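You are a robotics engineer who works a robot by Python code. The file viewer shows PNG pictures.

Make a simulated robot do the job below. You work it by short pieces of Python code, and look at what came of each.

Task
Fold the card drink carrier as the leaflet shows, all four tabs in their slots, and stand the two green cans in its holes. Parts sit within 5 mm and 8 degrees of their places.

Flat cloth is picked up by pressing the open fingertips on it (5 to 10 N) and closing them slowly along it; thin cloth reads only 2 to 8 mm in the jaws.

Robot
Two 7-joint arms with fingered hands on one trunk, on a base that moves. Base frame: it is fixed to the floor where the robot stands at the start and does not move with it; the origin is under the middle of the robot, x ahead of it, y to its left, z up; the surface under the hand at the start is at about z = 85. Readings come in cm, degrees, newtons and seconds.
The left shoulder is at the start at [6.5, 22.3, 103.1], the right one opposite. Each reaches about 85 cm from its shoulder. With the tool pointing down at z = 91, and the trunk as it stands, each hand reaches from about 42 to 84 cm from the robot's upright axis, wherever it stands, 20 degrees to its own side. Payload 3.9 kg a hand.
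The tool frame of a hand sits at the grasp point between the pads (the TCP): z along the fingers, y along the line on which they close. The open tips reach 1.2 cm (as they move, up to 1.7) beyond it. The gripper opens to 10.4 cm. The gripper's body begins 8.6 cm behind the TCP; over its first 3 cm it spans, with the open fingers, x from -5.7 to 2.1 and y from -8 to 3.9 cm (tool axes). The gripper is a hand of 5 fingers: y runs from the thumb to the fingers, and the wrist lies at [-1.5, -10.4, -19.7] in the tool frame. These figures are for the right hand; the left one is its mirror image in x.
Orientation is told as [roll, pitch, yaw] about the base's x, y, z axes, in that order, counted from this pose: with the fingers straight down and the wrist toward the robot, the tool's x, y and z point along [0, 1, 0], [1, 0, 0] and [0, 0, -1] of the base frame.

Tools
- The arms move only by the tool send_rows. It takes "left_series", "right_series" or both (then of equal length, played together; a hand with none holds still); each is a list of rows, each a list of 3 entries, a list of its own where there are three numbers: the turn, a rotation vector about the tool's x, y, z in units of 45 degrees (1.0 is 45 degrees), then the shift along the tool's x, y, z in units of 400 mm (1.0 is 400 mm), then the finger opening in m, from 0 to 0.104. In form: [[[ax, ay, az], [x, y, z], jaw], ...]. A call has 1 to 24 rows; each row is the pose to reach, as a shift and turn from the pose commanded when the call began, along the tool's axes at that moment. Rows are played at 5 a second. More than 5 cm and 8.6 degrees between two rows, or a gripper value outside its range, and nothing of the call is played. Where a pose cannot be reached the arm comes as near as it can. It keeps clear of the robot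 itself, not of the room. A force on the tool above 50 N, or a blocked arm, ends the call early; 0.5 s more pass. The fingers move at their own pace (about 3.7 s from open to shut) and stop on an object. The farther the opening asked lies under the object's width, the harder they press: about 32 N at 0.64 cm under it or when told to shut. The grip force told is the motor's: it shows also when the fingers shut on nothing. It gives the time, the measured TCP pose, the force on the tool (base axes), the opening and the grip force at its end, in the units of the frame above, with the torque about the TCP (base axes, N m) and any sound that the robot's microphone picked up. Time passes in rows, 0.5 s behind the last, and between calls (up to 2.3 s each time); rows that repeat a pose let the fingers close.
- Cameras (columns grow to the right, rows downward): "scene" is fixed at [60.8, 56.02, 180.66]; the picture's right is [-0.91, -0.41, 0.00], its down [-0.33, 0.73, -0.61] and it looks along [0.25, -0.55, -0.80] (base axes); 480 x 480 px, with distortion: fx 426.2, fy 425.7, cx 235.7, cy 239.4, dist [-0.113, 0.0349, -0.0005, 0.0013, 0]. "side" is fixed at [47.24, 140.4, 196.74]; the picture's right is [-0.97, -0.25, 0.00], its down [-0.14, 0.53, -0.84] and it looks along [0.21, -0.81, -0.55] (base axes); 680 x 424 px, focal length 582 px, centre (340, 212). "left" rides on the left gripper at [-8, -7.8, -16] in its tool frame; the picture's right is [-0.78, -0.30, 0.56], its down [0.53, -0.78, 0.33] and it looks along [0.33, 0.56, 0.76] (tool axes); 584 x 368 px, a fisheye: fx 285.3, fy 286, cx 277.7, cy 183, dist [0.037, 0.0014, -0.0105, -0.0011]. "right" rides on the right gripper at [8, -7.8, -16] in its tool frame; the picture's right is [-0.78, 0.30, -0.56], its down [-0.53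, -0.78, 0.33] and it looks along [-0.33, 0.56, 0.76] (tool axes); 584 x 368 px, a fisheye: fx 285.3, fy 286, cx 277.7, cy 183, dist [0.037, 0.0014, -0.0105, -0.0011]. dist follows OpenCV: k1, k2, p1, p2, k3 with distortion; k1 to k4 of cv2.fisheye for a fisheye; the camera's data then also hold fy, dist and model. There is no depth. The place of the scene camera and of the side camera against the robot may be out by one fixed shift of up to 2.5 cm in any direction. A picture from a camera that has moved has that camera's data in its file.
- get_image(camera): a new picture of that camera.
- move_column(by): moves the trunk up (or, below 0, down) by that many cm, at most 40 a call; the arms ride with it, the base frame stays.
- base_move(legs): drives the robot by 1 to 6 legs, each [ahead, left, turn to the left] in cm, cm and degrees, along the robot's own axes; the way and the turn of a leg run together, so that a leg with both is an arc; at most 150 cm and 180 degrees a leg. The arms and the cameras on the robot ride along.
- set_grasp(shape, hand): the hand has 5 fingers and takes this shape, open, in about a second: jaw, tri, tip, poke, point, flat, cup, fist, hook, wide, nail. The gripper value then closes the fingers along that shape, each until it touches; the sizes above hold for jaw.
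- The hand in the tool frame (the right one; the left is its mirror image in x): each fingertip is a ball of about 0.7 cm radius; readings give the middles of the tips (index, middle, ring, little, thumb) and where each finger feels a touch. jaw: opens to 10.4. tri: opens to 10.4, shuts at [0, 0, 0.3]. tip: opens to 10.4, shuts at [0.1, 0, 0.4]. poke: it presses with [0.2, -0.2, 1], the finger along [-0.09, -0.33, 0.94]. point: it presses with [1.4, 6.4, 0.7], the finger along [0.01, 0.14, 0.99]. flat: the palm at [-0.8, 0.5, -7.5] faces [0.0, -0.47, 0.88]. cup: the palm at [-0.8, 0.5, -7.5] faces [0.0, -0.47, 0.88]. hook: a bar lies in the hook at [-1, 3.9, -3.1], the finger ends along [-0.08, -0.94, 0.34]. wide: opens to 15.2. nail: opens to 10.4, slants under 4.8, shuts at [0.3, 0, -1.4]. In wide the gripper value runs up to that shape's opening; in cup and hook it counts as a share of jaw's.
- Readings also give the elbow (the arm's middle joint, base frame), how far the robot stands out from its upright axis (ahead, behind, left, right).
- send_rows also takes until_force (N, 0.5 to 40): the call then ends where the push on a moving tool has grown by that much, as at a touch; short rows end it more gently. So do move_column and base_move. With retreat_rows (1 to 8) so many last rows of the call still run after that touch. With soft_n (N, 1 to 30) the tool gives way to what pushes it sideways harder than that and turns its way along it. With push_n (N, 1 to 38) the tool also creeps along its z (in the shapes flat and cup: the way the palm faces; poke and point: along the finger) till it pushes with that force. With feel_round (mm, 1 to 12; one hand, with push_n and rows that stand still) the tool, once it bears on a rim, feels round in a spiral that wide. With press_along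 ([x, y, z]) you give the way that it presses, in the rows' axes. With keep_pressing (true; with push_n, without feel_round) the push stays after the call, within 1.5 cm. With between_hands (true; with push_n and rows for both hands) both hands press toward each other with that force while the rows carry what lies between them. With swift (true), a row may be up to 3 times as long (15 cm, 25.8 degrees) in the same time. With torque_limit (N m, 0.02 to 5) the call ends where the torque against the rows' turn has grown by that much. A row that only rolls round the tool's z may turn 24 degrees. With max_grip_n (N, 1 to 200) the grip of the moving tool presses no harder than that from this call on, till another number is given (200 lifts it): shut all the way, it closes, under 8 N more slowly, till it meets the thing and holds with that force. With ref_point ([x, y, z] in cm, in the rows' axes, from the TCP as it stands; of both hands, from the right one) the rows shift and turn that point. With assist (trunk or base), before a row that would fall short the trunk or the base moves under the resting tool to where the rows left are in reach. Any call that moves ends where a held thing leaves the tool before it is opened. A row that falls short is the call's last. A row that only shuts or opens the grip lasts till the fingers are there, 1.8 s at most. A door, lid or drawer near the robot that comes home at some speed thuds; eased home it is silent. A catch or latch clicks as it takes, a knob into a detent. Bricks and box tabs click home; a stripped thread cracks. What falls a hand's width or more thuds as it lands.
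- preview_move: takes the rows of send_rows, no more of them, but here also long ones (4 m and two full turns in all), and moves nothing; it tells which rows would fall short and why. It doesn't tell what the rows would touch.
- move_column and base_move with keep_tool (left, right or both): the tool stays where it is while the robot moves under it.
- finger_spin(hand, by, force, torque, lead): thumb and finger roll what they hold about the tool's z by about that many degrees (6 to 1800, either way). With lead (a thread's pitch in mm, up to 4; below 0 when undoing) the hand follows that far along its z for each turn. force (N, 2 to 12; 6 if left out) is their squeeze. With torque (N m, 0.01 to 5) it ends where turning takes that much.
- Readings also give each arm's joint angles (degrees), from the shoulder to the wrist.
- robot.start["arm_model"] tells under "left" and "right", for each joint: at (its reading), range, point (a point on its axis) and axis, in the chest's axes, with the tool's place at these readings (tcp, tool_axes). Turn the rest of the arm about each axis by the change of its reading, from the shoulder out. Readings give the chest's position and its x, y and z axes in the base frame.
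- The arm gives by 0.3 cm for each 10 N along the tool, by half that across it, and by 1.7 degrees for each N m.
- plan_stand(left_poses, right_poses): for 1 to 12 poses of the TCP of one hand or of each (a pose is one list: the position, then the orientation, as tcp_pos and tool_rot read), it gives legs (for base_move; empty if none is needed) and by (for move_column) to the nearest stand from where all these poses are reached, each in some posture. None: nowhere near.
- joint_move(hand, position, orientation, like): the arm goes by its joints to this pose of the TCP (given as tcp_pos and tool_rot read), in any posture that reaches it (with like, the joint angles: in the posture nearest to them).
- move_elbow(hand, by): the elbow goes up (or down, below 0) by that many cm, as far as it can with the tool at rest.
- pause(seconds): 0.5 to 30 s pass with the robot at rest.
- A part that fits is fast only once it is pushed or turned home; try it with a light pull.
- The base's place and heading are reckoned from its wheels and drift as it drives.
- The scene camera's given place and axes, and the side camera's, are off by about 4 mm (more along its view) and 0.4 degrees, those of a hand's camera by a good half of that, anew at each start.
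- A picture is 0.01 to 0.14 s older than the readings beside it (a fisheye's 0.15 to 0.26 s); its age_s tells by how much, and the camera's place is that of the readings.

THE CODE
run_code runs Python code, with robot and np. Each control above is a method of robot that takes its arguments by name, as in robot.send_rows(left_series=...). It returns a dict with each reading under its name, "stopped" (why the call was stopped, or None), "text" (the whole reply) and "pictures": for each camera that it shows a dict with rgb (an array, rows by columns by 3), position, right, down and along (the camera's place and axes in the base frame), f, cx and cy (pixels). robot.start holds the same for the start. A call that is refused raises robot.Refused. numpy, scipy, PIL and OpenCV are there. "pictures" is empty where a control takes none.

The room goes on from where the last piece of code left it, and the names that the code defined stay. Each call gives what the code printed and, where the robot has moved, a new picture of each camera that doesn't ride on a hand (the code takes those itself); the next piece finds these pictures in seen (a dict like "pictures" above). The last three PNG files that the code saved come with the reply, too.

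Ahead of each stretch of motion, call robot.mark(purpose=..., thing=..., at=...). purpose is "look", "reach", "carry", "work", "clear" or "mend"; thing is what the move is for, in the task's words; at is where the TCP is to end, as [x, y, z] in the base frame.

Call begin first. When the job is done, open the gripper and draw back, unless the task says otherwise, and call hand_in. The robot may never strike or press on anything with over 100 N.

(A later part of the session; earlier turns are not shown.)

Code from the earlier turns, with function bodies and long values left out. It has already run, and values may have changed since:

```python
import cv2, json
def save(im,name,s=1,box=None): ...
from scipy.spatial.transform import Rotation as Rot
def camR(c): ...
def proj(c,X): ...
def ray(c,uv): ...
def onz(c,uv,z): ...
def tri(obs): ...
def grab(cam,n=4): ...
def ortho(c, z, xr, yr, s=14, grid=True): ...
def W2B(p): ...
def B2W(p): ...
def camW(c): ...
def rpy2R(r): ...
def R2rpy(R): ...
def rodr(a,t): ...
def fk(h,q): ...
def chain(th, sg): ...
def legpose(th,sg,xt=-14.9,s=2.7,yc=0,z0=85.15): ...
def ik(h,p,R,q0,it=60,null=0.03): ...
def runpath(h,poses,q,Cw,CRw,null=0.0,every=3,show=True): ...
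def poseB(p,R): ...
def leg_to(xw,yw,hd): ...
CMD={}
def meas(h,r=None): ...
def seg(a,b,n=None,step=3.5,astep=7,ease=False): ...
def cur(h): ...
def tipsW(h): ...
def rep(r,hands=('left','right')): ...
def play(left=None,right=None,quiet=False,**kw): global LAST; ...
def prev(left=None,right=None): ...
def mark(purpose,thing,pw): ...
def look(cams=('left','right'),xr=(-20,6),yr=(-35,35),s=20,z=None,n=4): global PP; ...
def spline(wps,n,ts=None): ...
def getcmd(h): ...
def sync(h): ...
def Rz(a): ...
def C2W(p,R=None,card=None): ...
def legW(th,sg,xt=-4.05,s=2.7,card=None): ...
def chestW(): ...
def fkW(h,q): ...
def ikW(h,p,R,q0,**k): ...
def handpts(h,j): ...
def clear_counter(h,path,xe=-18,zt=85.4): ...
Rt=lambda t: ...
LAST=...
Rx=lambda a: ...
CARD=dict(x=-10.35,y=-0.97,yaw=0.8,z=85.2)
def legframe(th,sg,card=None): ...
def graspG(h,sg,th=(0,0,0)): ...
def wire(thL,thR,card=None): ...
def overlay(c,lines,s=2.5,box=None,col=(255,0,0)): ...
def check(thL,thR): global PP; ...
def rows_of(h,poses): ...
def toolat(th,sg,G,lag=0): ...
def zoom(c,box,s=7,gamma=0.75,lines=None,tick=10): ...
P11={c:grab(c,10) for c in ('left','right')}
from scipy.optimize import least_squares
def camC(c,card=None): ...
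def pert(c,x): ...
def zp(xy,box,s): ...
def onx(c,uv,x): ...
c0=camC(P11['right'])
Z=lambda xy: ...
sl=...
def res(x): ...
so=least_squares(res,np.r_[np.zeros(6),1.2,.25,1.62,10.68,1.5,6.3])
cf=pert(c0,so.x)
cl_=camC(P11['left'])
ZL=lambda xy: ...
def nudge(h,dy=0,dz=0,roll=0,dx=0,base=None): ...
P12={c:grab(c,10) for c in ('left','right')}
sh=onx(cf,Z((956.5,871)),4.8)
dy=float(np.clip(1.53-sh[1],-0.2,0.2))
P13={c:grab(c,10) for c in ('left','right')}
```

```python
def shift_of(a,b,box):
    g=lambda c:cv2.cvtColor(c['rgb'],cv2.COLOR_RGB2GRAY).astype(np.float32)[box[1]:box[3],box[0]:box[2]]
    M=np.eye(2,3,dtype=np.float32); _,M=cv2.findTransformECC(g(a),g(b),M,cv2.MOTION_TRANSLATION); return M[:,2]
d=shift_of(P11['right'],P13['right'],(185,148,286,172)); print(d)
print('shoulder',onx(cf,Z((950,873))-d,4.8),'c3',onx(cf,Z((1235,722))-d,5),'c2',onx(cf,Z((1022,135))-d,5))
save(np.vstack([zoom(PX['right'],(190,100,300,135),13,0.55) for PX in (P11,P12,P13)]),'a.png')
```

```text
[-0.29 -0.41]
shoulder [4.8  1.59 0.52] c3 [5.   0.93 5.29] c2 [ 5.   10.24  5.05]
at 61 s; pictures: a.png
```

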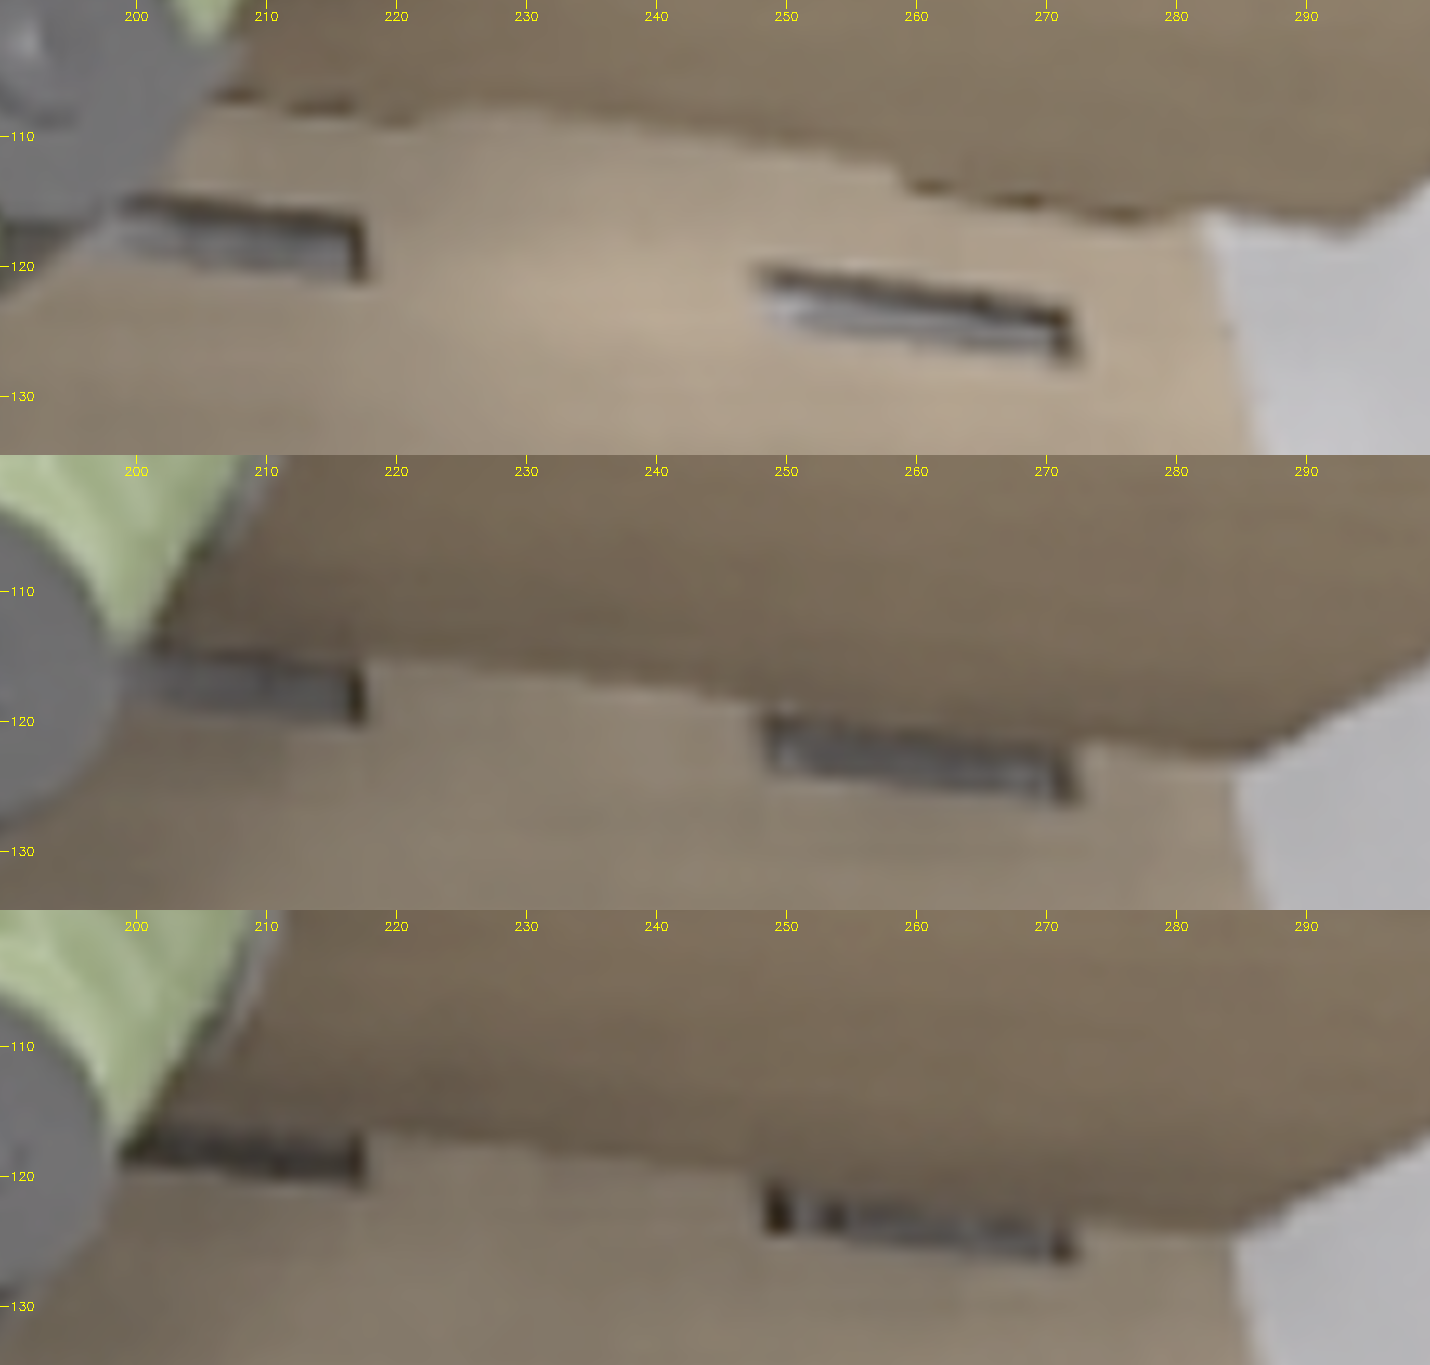

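```python
def down_in(h): return [float(v) for v in CMD[h][1].T@np.array([0,0,-1.])]
t=nudge('left',0.12,0,-6)
r=play(left=seg(cur('left'),t,n=6)+[t],push_n=2,press_along=down_in('left')); print(LAST['left_fingertips'])
P14={c:grab(c,10) for c in ('left','right')}
save(zoom(P14['right'],(150,0,350,175),7),'a.png')
save(np.vstack([zoom(PX['right'],(190,100,300,135),13,0.55) for PX in (P13,P14)]),'b.png')
print(shift_of(P11['right'],P14['right'],(185,148,286,172)))
```

```text
t 62.7 stopped: None
left pW [-14.77   0.77  87.58] rpyW [ 91.3  -0.6 -93.4] dcmd [-0.12  0.04 -0.06] drot [ 0.3 -0.1 -0.2] F [-0.74 -1.23  0.1 ] M [-0.03 -0.01 -0.02] open 0.47 grip 19.6 q [53.1, 37.0, -89.1, 106.9, -58.8, -35.7, 23.2]
right pW [-9.46 -8.75 86.5 ] rpyW [ 0.   0.3 55.1] dcmd [0.01 0.18 0.65] drot [ 0.6 -0.4  0.1] F [0.03 0.14 9.5 ] M [ 0.26 -0.06 -0.02] open 3.56 grip 0.1 q [66.5, 28.7, -59.2, 80.2, 71.4, -65.3, -13.4]
  > left_touch: [[-0.9, 0.32, 0.2], [0.9, 0.25, 0.26], -, -, [-0.18, 0.01, 0.18]]
  > right_still pressing with: 10
  > right_touch: [[1.11, 2.52, 1.2], [-1.33, 2.31, 1.22], -, -, -]
  > left joints allow a turn about the tool's z of: [180.0, -170.0]
  > heard: click, click
[[-0.86, 0.65, 0.27], [0.84, 0.85, 0.32], [2.45, -0.41, -6.64], [3.67, -0.44, -6.96], [-0.12, -0.51, 0.07]]
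[ 0.13 -0.37]
at 63 s; pictures: scene, side, a.png, b.png
```

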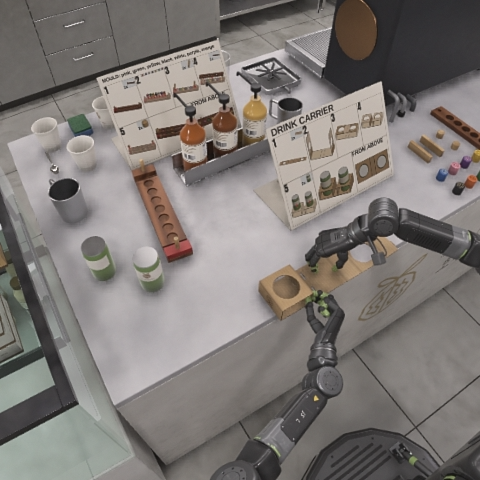

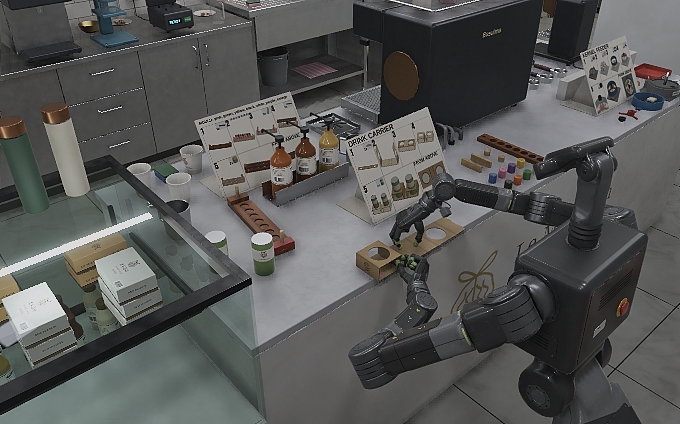

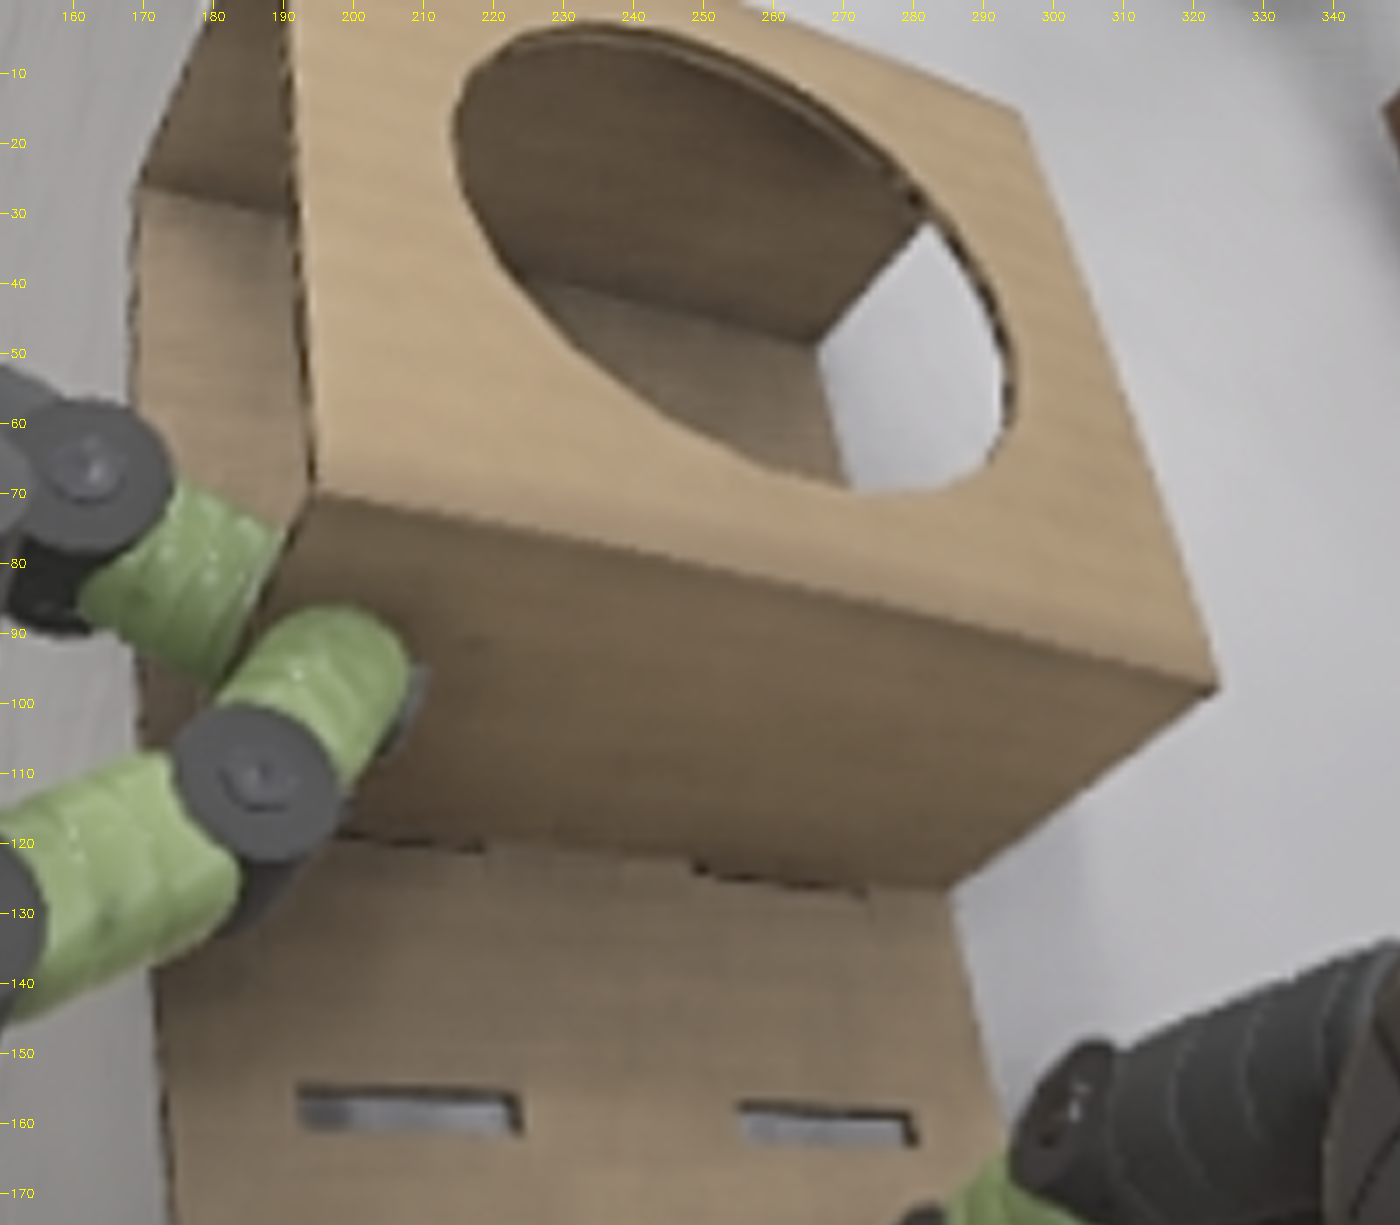

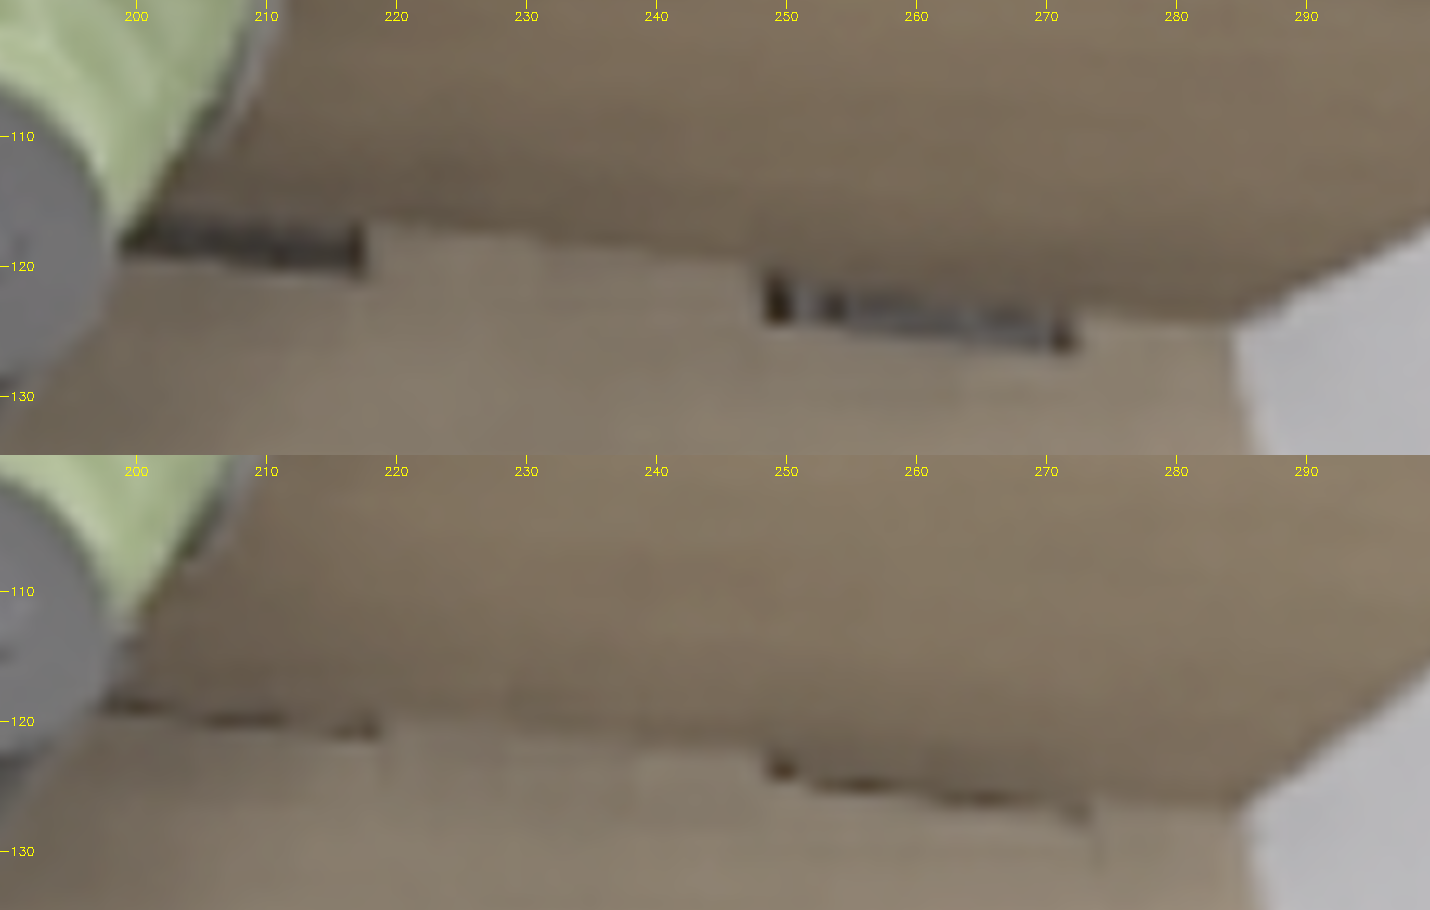

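```python
r=play(left=[cur('left')]*5,push_n=6,press_along=down_in('left'))
P15={c:grab(c,8) for c in ('right',)}
pm=meas('left')[0]; dz=pm[2]+0.15-CMD['left'][0][2]
t=nudge('left',0,dz)
r=play(left=seg(cur('left'),t,n=3)+[t])
P16={c:grab(c,8) for c in ('left','right')}
save(zoom(P16['right'],(150,0,350,175),7),'a.png')
save(np.vstack([zoom(PX['right'],(190,85,330,135),10,0.55) for PX in (P14,P15,P16)]),'b.png')
print(shift_of(P11['right'],P15['right'],(185,148,286,172)),shift_of(P11['right'],P16['right'],(185,148,286,172)))
```

```text
t 64.3 stopped: None
left pW [-14.64   0.69  87.43] rpyW [ 91.5  -0.8 -93.4] dcmd [ 0.   -0.06  0.41] drot [ 0.1 -0.3 -0.2] F [-1.97  0.23  6.5 ] M [-0.01 -0.03 -0.06] open 0.47 grip 19.9 q [52.5, 36.7, -88.7, 106.1, -60.4, -35.4, 24.3]
right pW [-9.48 -8.73 86.53] rpyW [-0.2  0.1 55.2] dcmd [-0.01  0.2   0.68] drot [ 0.6 -0.7  0.2] F [-0.78  0.08 10.6 ] M [ 0.27 -0.07 -0.01] open 3.5 grip 0.0 q [66.5, 28.7, -59.2, 80.1, 71.4, -65.2, -13.6]
  > left_mean force: [-1.11, 0.11, 3.66]
  > left_touch: [[-0.82, 0.19, 0.17], [0.95, 0.27, 0.31], -, -, [-0.01, 0.0, 0.23]]
  > right_mean force: [0.67, 0.63, 9.47]
  > right_still pressing with: 10
  > right_touch: [[1.2, 2.62, 1.18], -, -, -, -]
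  > left joints allow a turn about the tool's z of: [180.0, -170.0]
t 65.8 stopped: None
left pW [-14.62   0.8   87.57] rpyW [ 91.3  -0.6 -93.3] dcmd [ 0.02  0.05 -0.01] drot [ 0.3 -0.1 -0.1] F [-2.26  1.01  0.  ] M [-0.02  0.02  0.  ] open 0.51 grip 20.2 q [52.9, 36.9, -88.8, 106.7, -58.8, -35.5, 23.1]
right pW [-9.43 -8.73 86.48] rpyW [-0.1  0.2 55.1] dcmd [0.04 0.2  0.63] drot [ 0.6 -0.6  0.1] F [-0.    0.36  9.6 ] M [ 0.14 -0.03 -0.06] open 3.6 grip 0.0 q [66.5, 28.7, -59.2, 80.1, 71.4, -65.2, -13.5]
  > left_touch: [[-0.85, 0.21, 0.27], [1.01, 0.32, 0.17], -, -, [-0.08, 0.0, 0.15]]
  > right_still pressing with: 10
  > right_touch: [[1.12, 2.56, 1.26], [-1.27, 2.27, 1.18], -, -, [0.4, -2.89, 1.24]]
  > left joints allow a turn about the tool's z of: [180.0, -170.0]
[ 0.58 -0.25] [0.19 0.01]
at 66 s; pictures: scene, side, a.png, b.png
```

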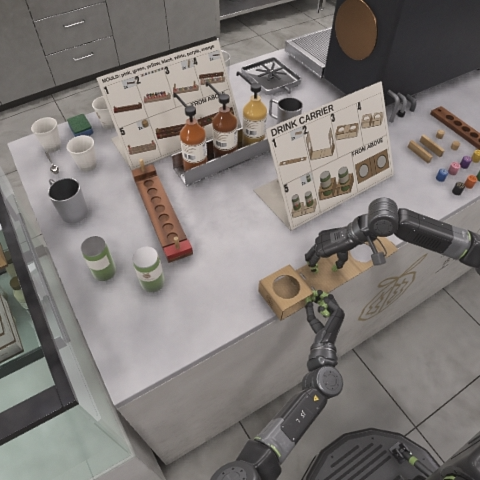

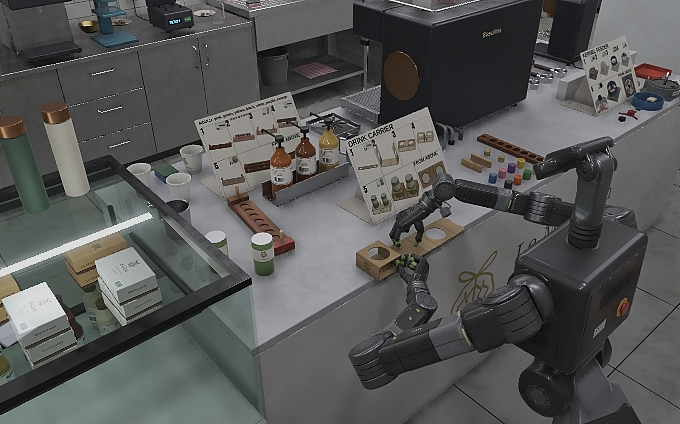

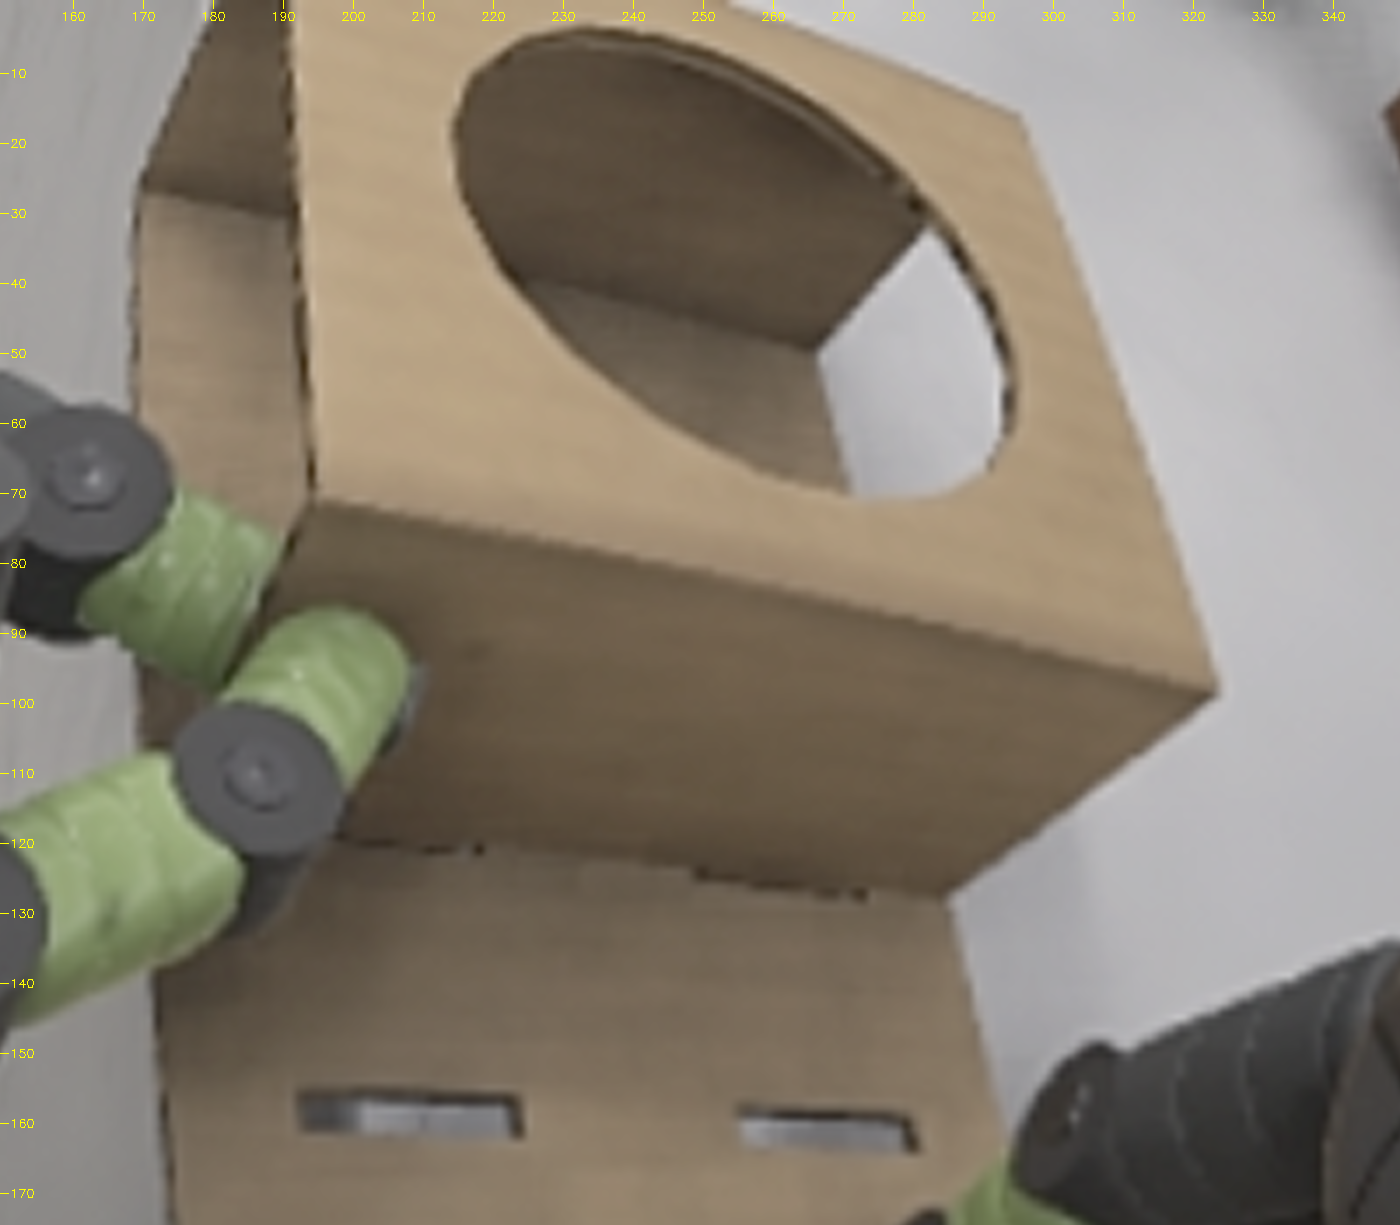

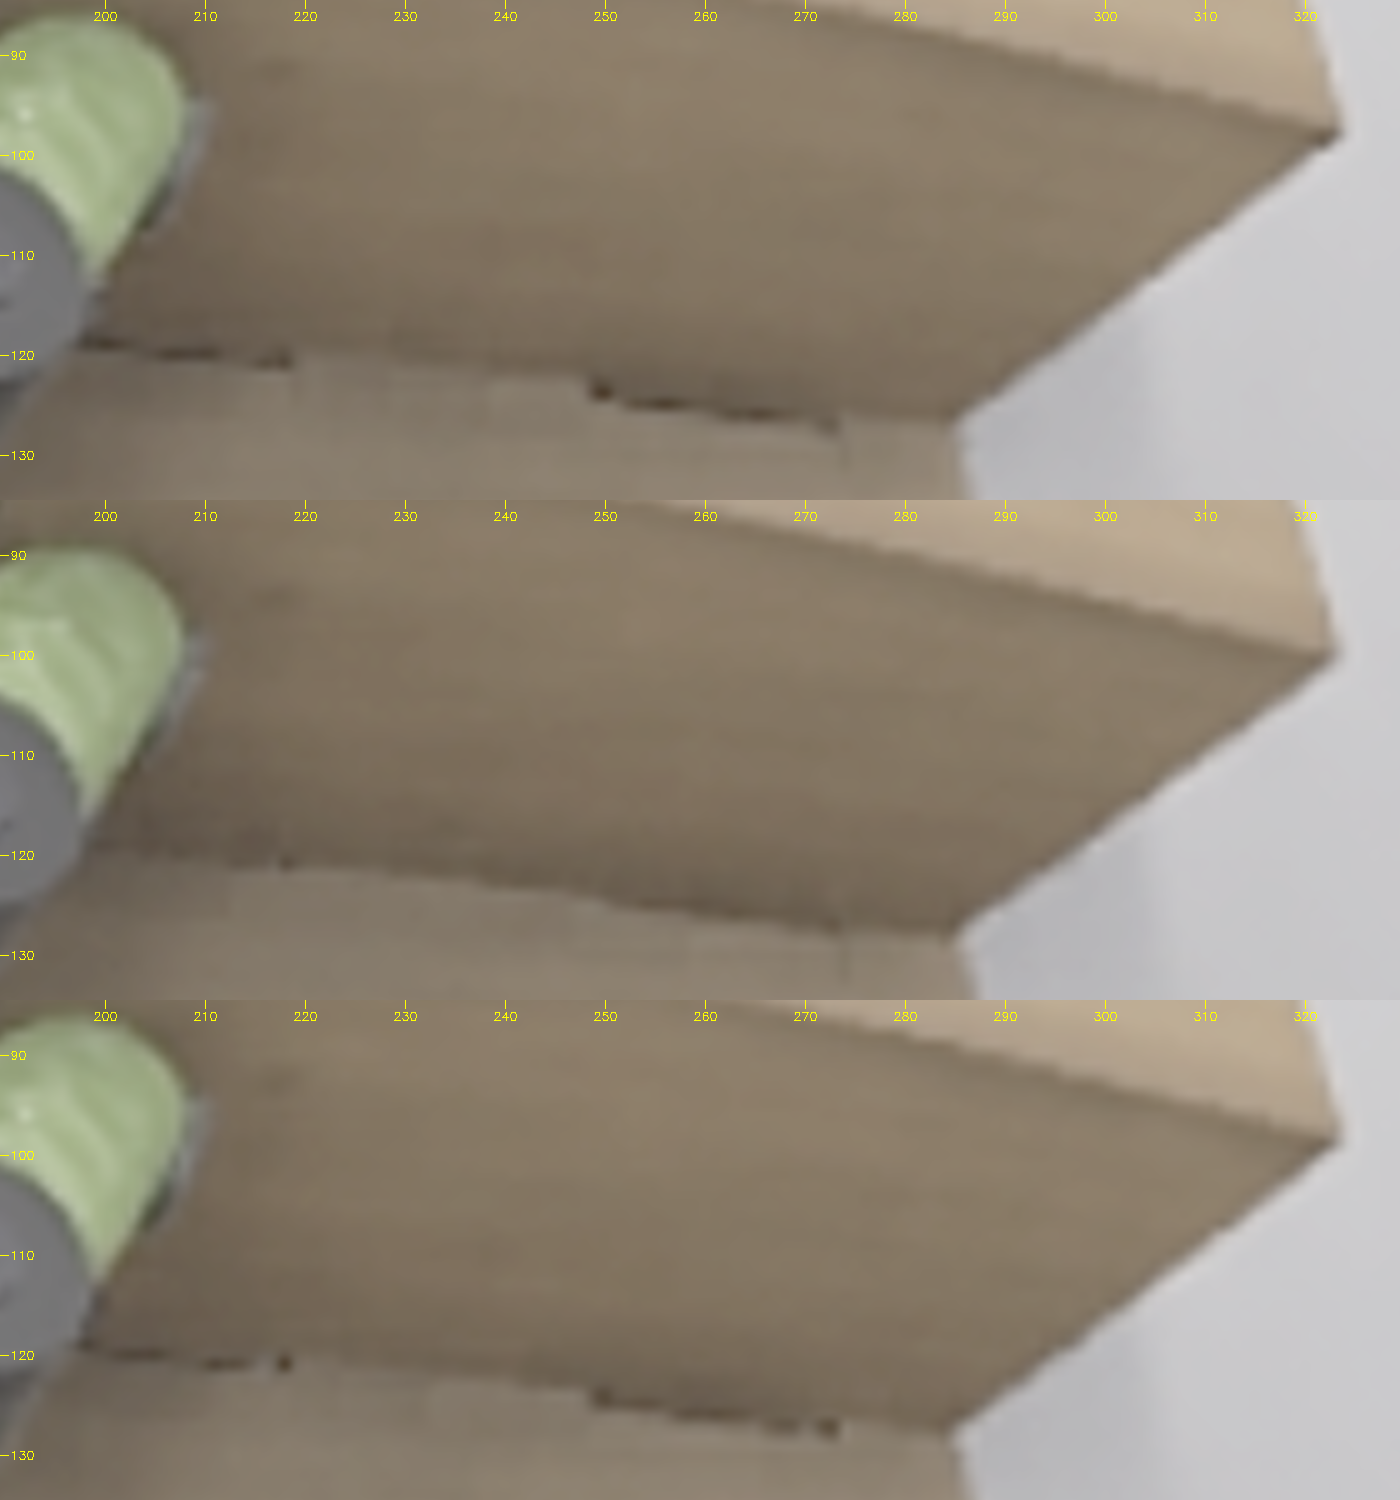

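```python
t=nudge('left',0,0.17,dx=-0.1)
r=play(left=seg(cur('left'),t,n=2))
P17={c:grab(c,8) for c in ('right',)}
ok='heard' not in r['text']
save(np.vstack([zoom(PX['right'],(190,85,330,135),10,0.55) for PX in (P16,P17)]),'c.png')
print(shift_of(P16['right'],P17['right'],(185,148,286,172)),shift_of(P16['right'],P17['right'],(300,80,335,120)))
```

```text
t 66.7 stopped: None
left pW [-14.7    0.73  87.81] rpyW [ 91.3  -0.7 -93.3] dcmd [ 0.04 -0.02  0.06] drot [ 0.2 -0.1 -0.1] F [ 0.39  0.14 -0.2 ] M [-0.02 -0.02 -0.01] open 0.51 grip 19.7 q [53.1, 36.9, -88.8, 107.2, -58.2, -35.6, 22.6]
right pW [-9.27 -8.76 86.53] rpyW [-0.1  0.2 55.1] dcmd [0.2  0.17 0.68] drot [ 0.6 -0.6  0.1] F [-0.73  1.44 11.2 ] M [ 0.23 -0.06 -0.01] open 3.38 grip 0.1 q [66.5, 28.7, -59.2, 80.1, 71.4, -65.2, -13.5]
  > left_touch: [[-0.87, 0.37, 0.35], [0.89, 0.23, 0.22], -, -, [-0.08, -0.03, 0.25]]
  > right_still pressing with: 10
  > right_touch: [[1.14, 2.56, 1.19], [-1.21, 2.31, 1.21], -, -, [0.32, -2.92, 1.16]]
  > left joints allow a turn about the tool's z of: [180.0, -170.0]
[-0.58 -0.38] [ 0.25 -2.37]
at 67 s; pictures: scene, side, c.png
```

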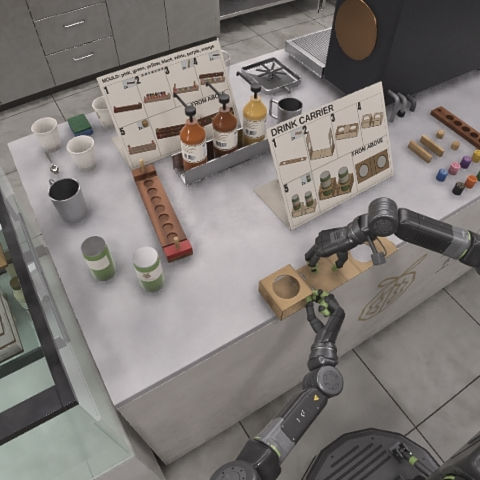

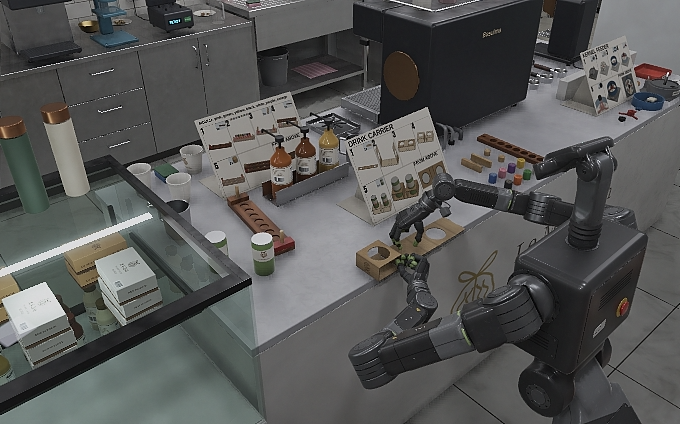

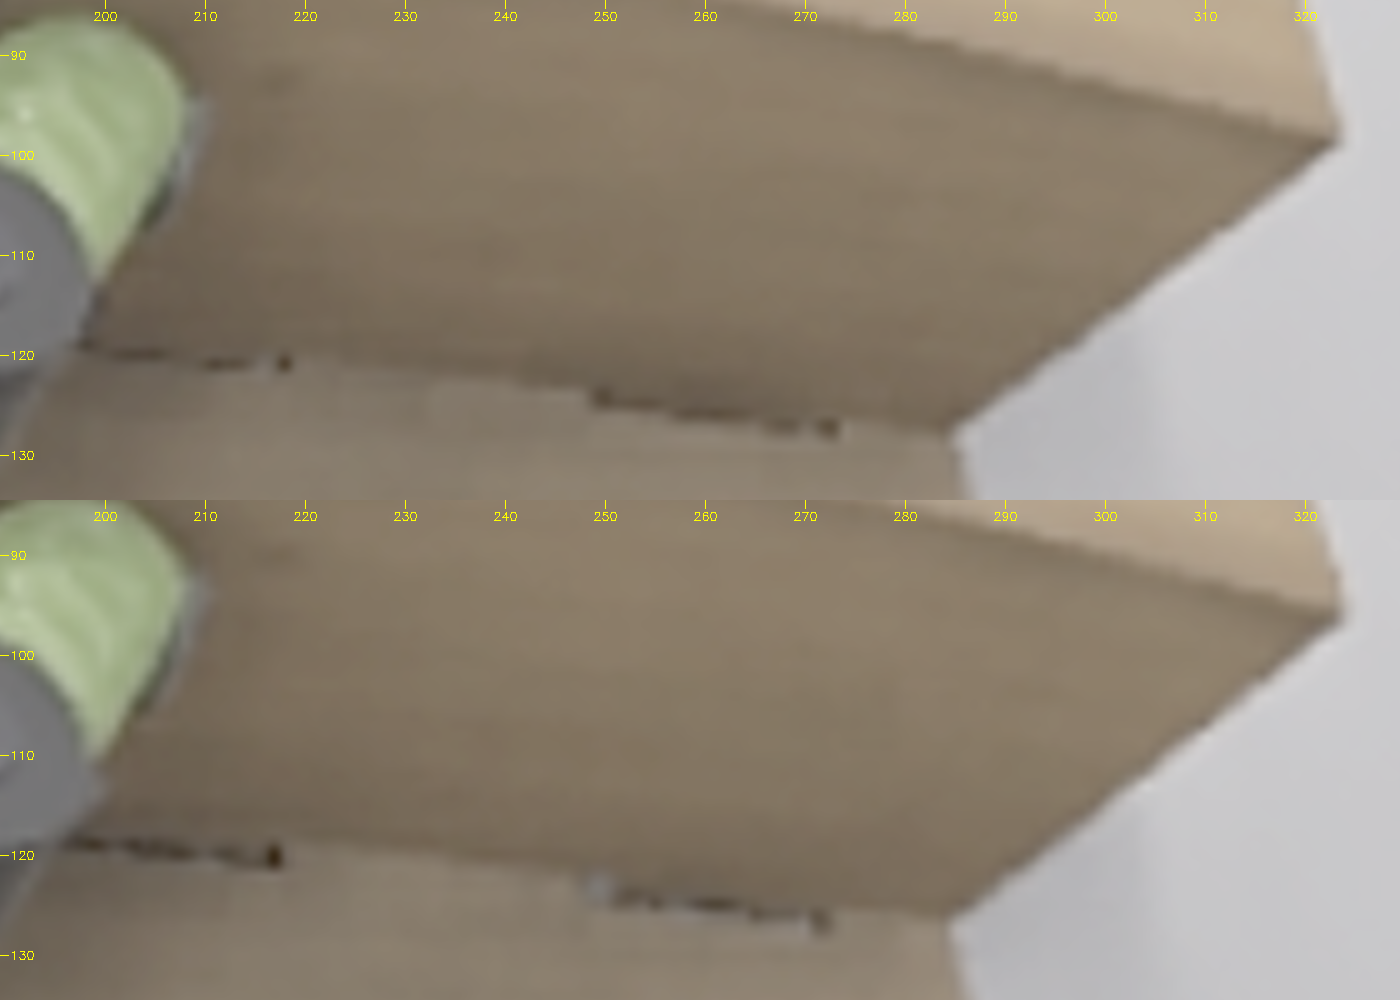

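```python
def corner_meas(PX):
    d=shift_of(P11['right'],PX['right'],(185,148,286,172))
    dc=shift_of(P14['right'],PX['right'],(312,86,334,108))
    return d,onx(cf,Z((1221,688))+dc-d,5)
for n,PX in (('14',P14),('15',P15),('16',P16),('17',P17)):
    print(n,*corner_meas(PX),'crease1',shift_of(P14['right'],PX['right'],(162,15,186,38)),'bg',shift_of(P14['right'],PX['right'],(345,5,470,110)))
P17['left']=grab('left',8)
save(np.hstack([zoom(PX['left'],(270,180,400,368),4,0.5) for PX in (P14,P16,P17)]),'a.png')
save(np.vstack([np.hstack([zoom(PX['left'],(295,200,345,245),14,0.45) for PX in pr_]) for pr_ in ((P13,P14),(P16,P17))]),'b.png')
print(robot.get_image(camera='left').keys())
```

```text
14 [ 0.13 -0.37] [5.   1.41 5.21] crease1 [-0. -0.] bg [-0.  0.]
15 [ 0.58 -0.25] [5.   1.28 5.05] crease1 [0.98 0.05] bg [0.26 0.57]
16 [0.19 0.01] [5.   1.38 5.17] crease1 [0.36 0.2 ] bg [0.01 0.49]
17 [-0.3  -0.33] [5.   1.5  5.29] crease1 [-0.77 -0.42] bg [-0.05 -0.61]
dict_keys(['stopped', 'text', 'taken', 'pictures'])
at 67 s; pictures: a.png, b.png
```

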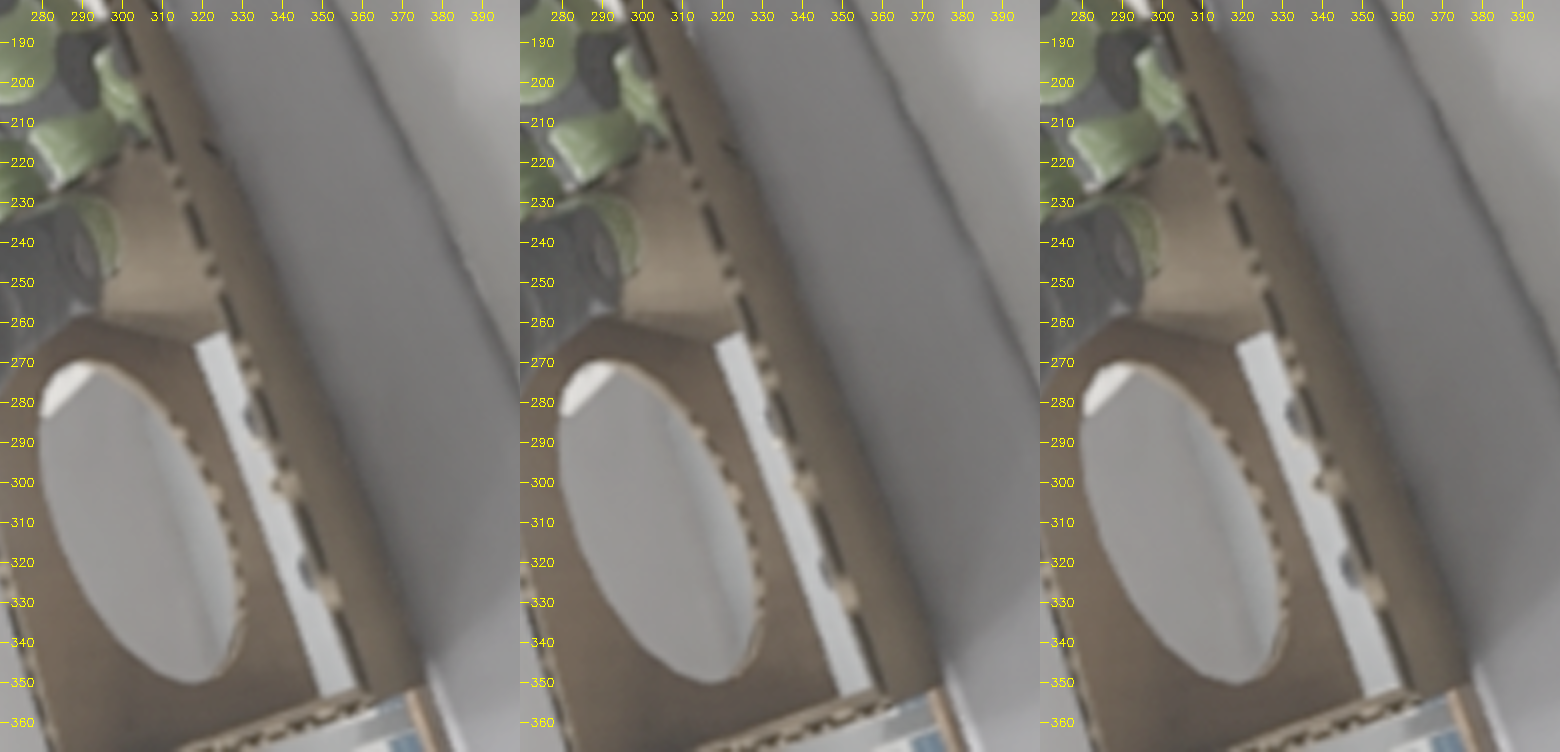

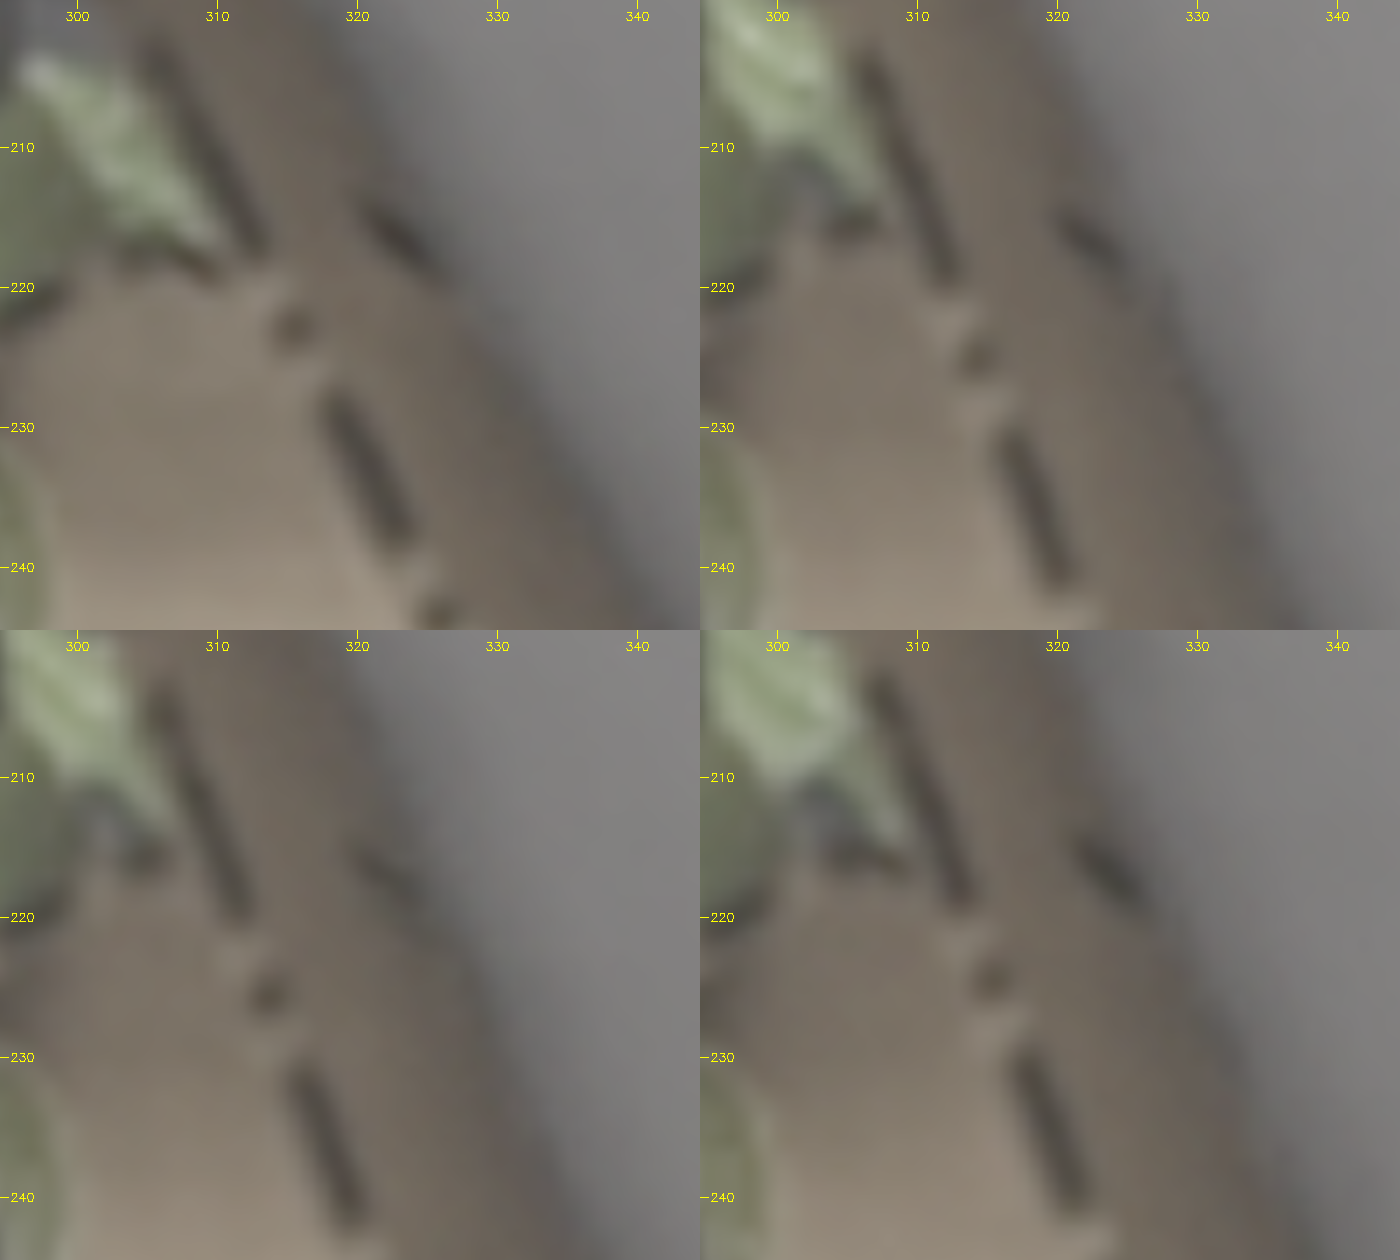

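```python
LAST=robot.pause(seconds=0.8); rep(LAST,('left',))
t=nudge('left',0,-0.5)
r=play(left=seg(cur('left'),t,n=3)+[t,t,t])
P18={c:grab(c,8) for c in ('right',)}; print(*corner_meas(P18))
```

```text
t 67.5 stopped: None
left pW [-14.7    0.7   87.77] rpyW [ 91.3  -0.7 -93.3] dcmd [ 0.04 -0.05  0.02] drot [ 0.2 -0.1 -0.1] F [ 0.22 -0.33  0.4 ] M [-0.02 -0.    0.  ] open 0.51 grip 20.2 q [53.1, 36.9, -88.8, 107.1, -58.2, -35.6, 22.6]
  > left_mean force: [-0.38, -0.03, -0.07]
  > left_touch: [[-0.94, 0.31, 0.29], [0.94, 0.16, 0.19], -, -, [-0.08, 0.01, 0.32]]
  > right_mean force: [0.84, 0.2, 10.11]
  > right_still pressing with: 10
  > right_touch: [[1.07, 2.5, 1.21], [-1.24, 2.35, 1.22], -, -, -]
t 68.9 stopped: None
left pW [-14.7    0.67  87.6 ] rpyW [ 91.7  -0.8 -93.3] dcmd [ 0.04 -0.07  0.35] drot [ 0.1 -0.5 -0.1] F [-2.    0.45  5.9 ] M [-0.09 -0.01 -0.01] open 0.53 grip 19.9 q [52.6, 36.7, -88.5, 106.5, -59.5, -35.4, 23.4]
right pW [-9.3  -8.57 86.46] rpyW [-0.   0.3 55. ] dcmd [0.17 0.36 0.61] drot [ 0.6 -0.4  0. ] F [ 0.23 -0.69 10.2 ] M [ 0.12  0.01 -0.05] open 3.53 grip 0.2 q [66.5, 28.6, -59.2, 80.0, 71.4, -65.3, -13.5]
  > left_mean force: [-1.11, 0.98, 6.08]
  > left_touch: [[-0.88, 0.32, 0.29], [1.07, 0.35, 0.26], -, -, [0.08, 0.04, 0.17]]
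  > right_mean force: [0.54, 0.48, 9.98]
  > right_still pressing with: 10
  > right_touch: [[1.2, 2.6, 1.18], [-1.33, 2.29, 1.18], -, -, [0.39, -2.87, 1.19]]
  > left joints allow a turn about the tool's z of: [180.0, -170.0]
[0.6  0.04] [5.  1.4 5.3]
at 69 s; pictures: scene, side
```

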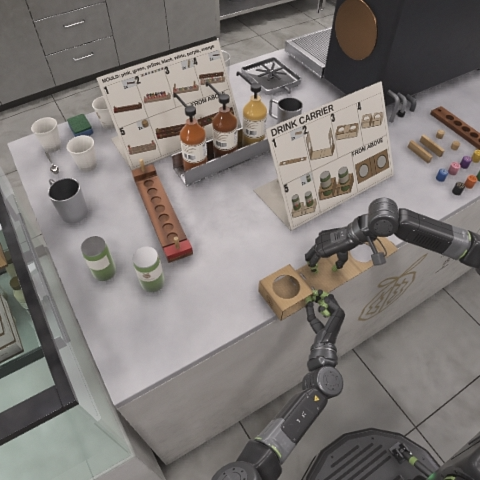

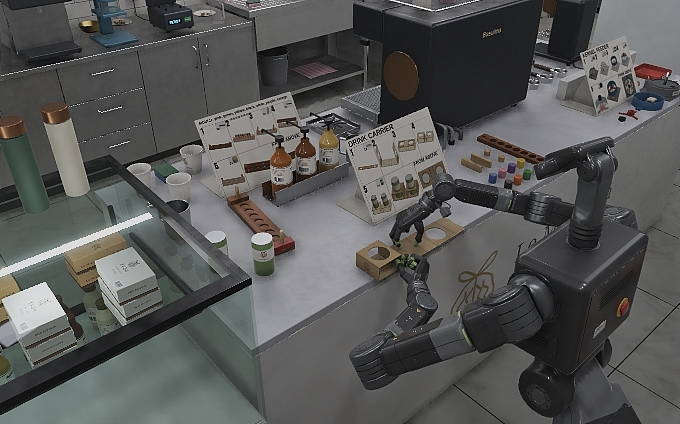

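```python
P18={c:grab(c,12) for c in ('right','left')}
save(np.vstack([zoom(PX['right'],(190,108,300,135),13,0.55) for PX in (P13,P15,P17,P18)]),'a.png')
save(np.vstack([np.hstack([zoom(PX['left'],(295,200,345,245),12,0.45) for PX in pr_]) for pr_ in ((P13,P16),(P17,P18))]),'b.png')
```

```text
at 69 s; pictures: a.png, b.png
```

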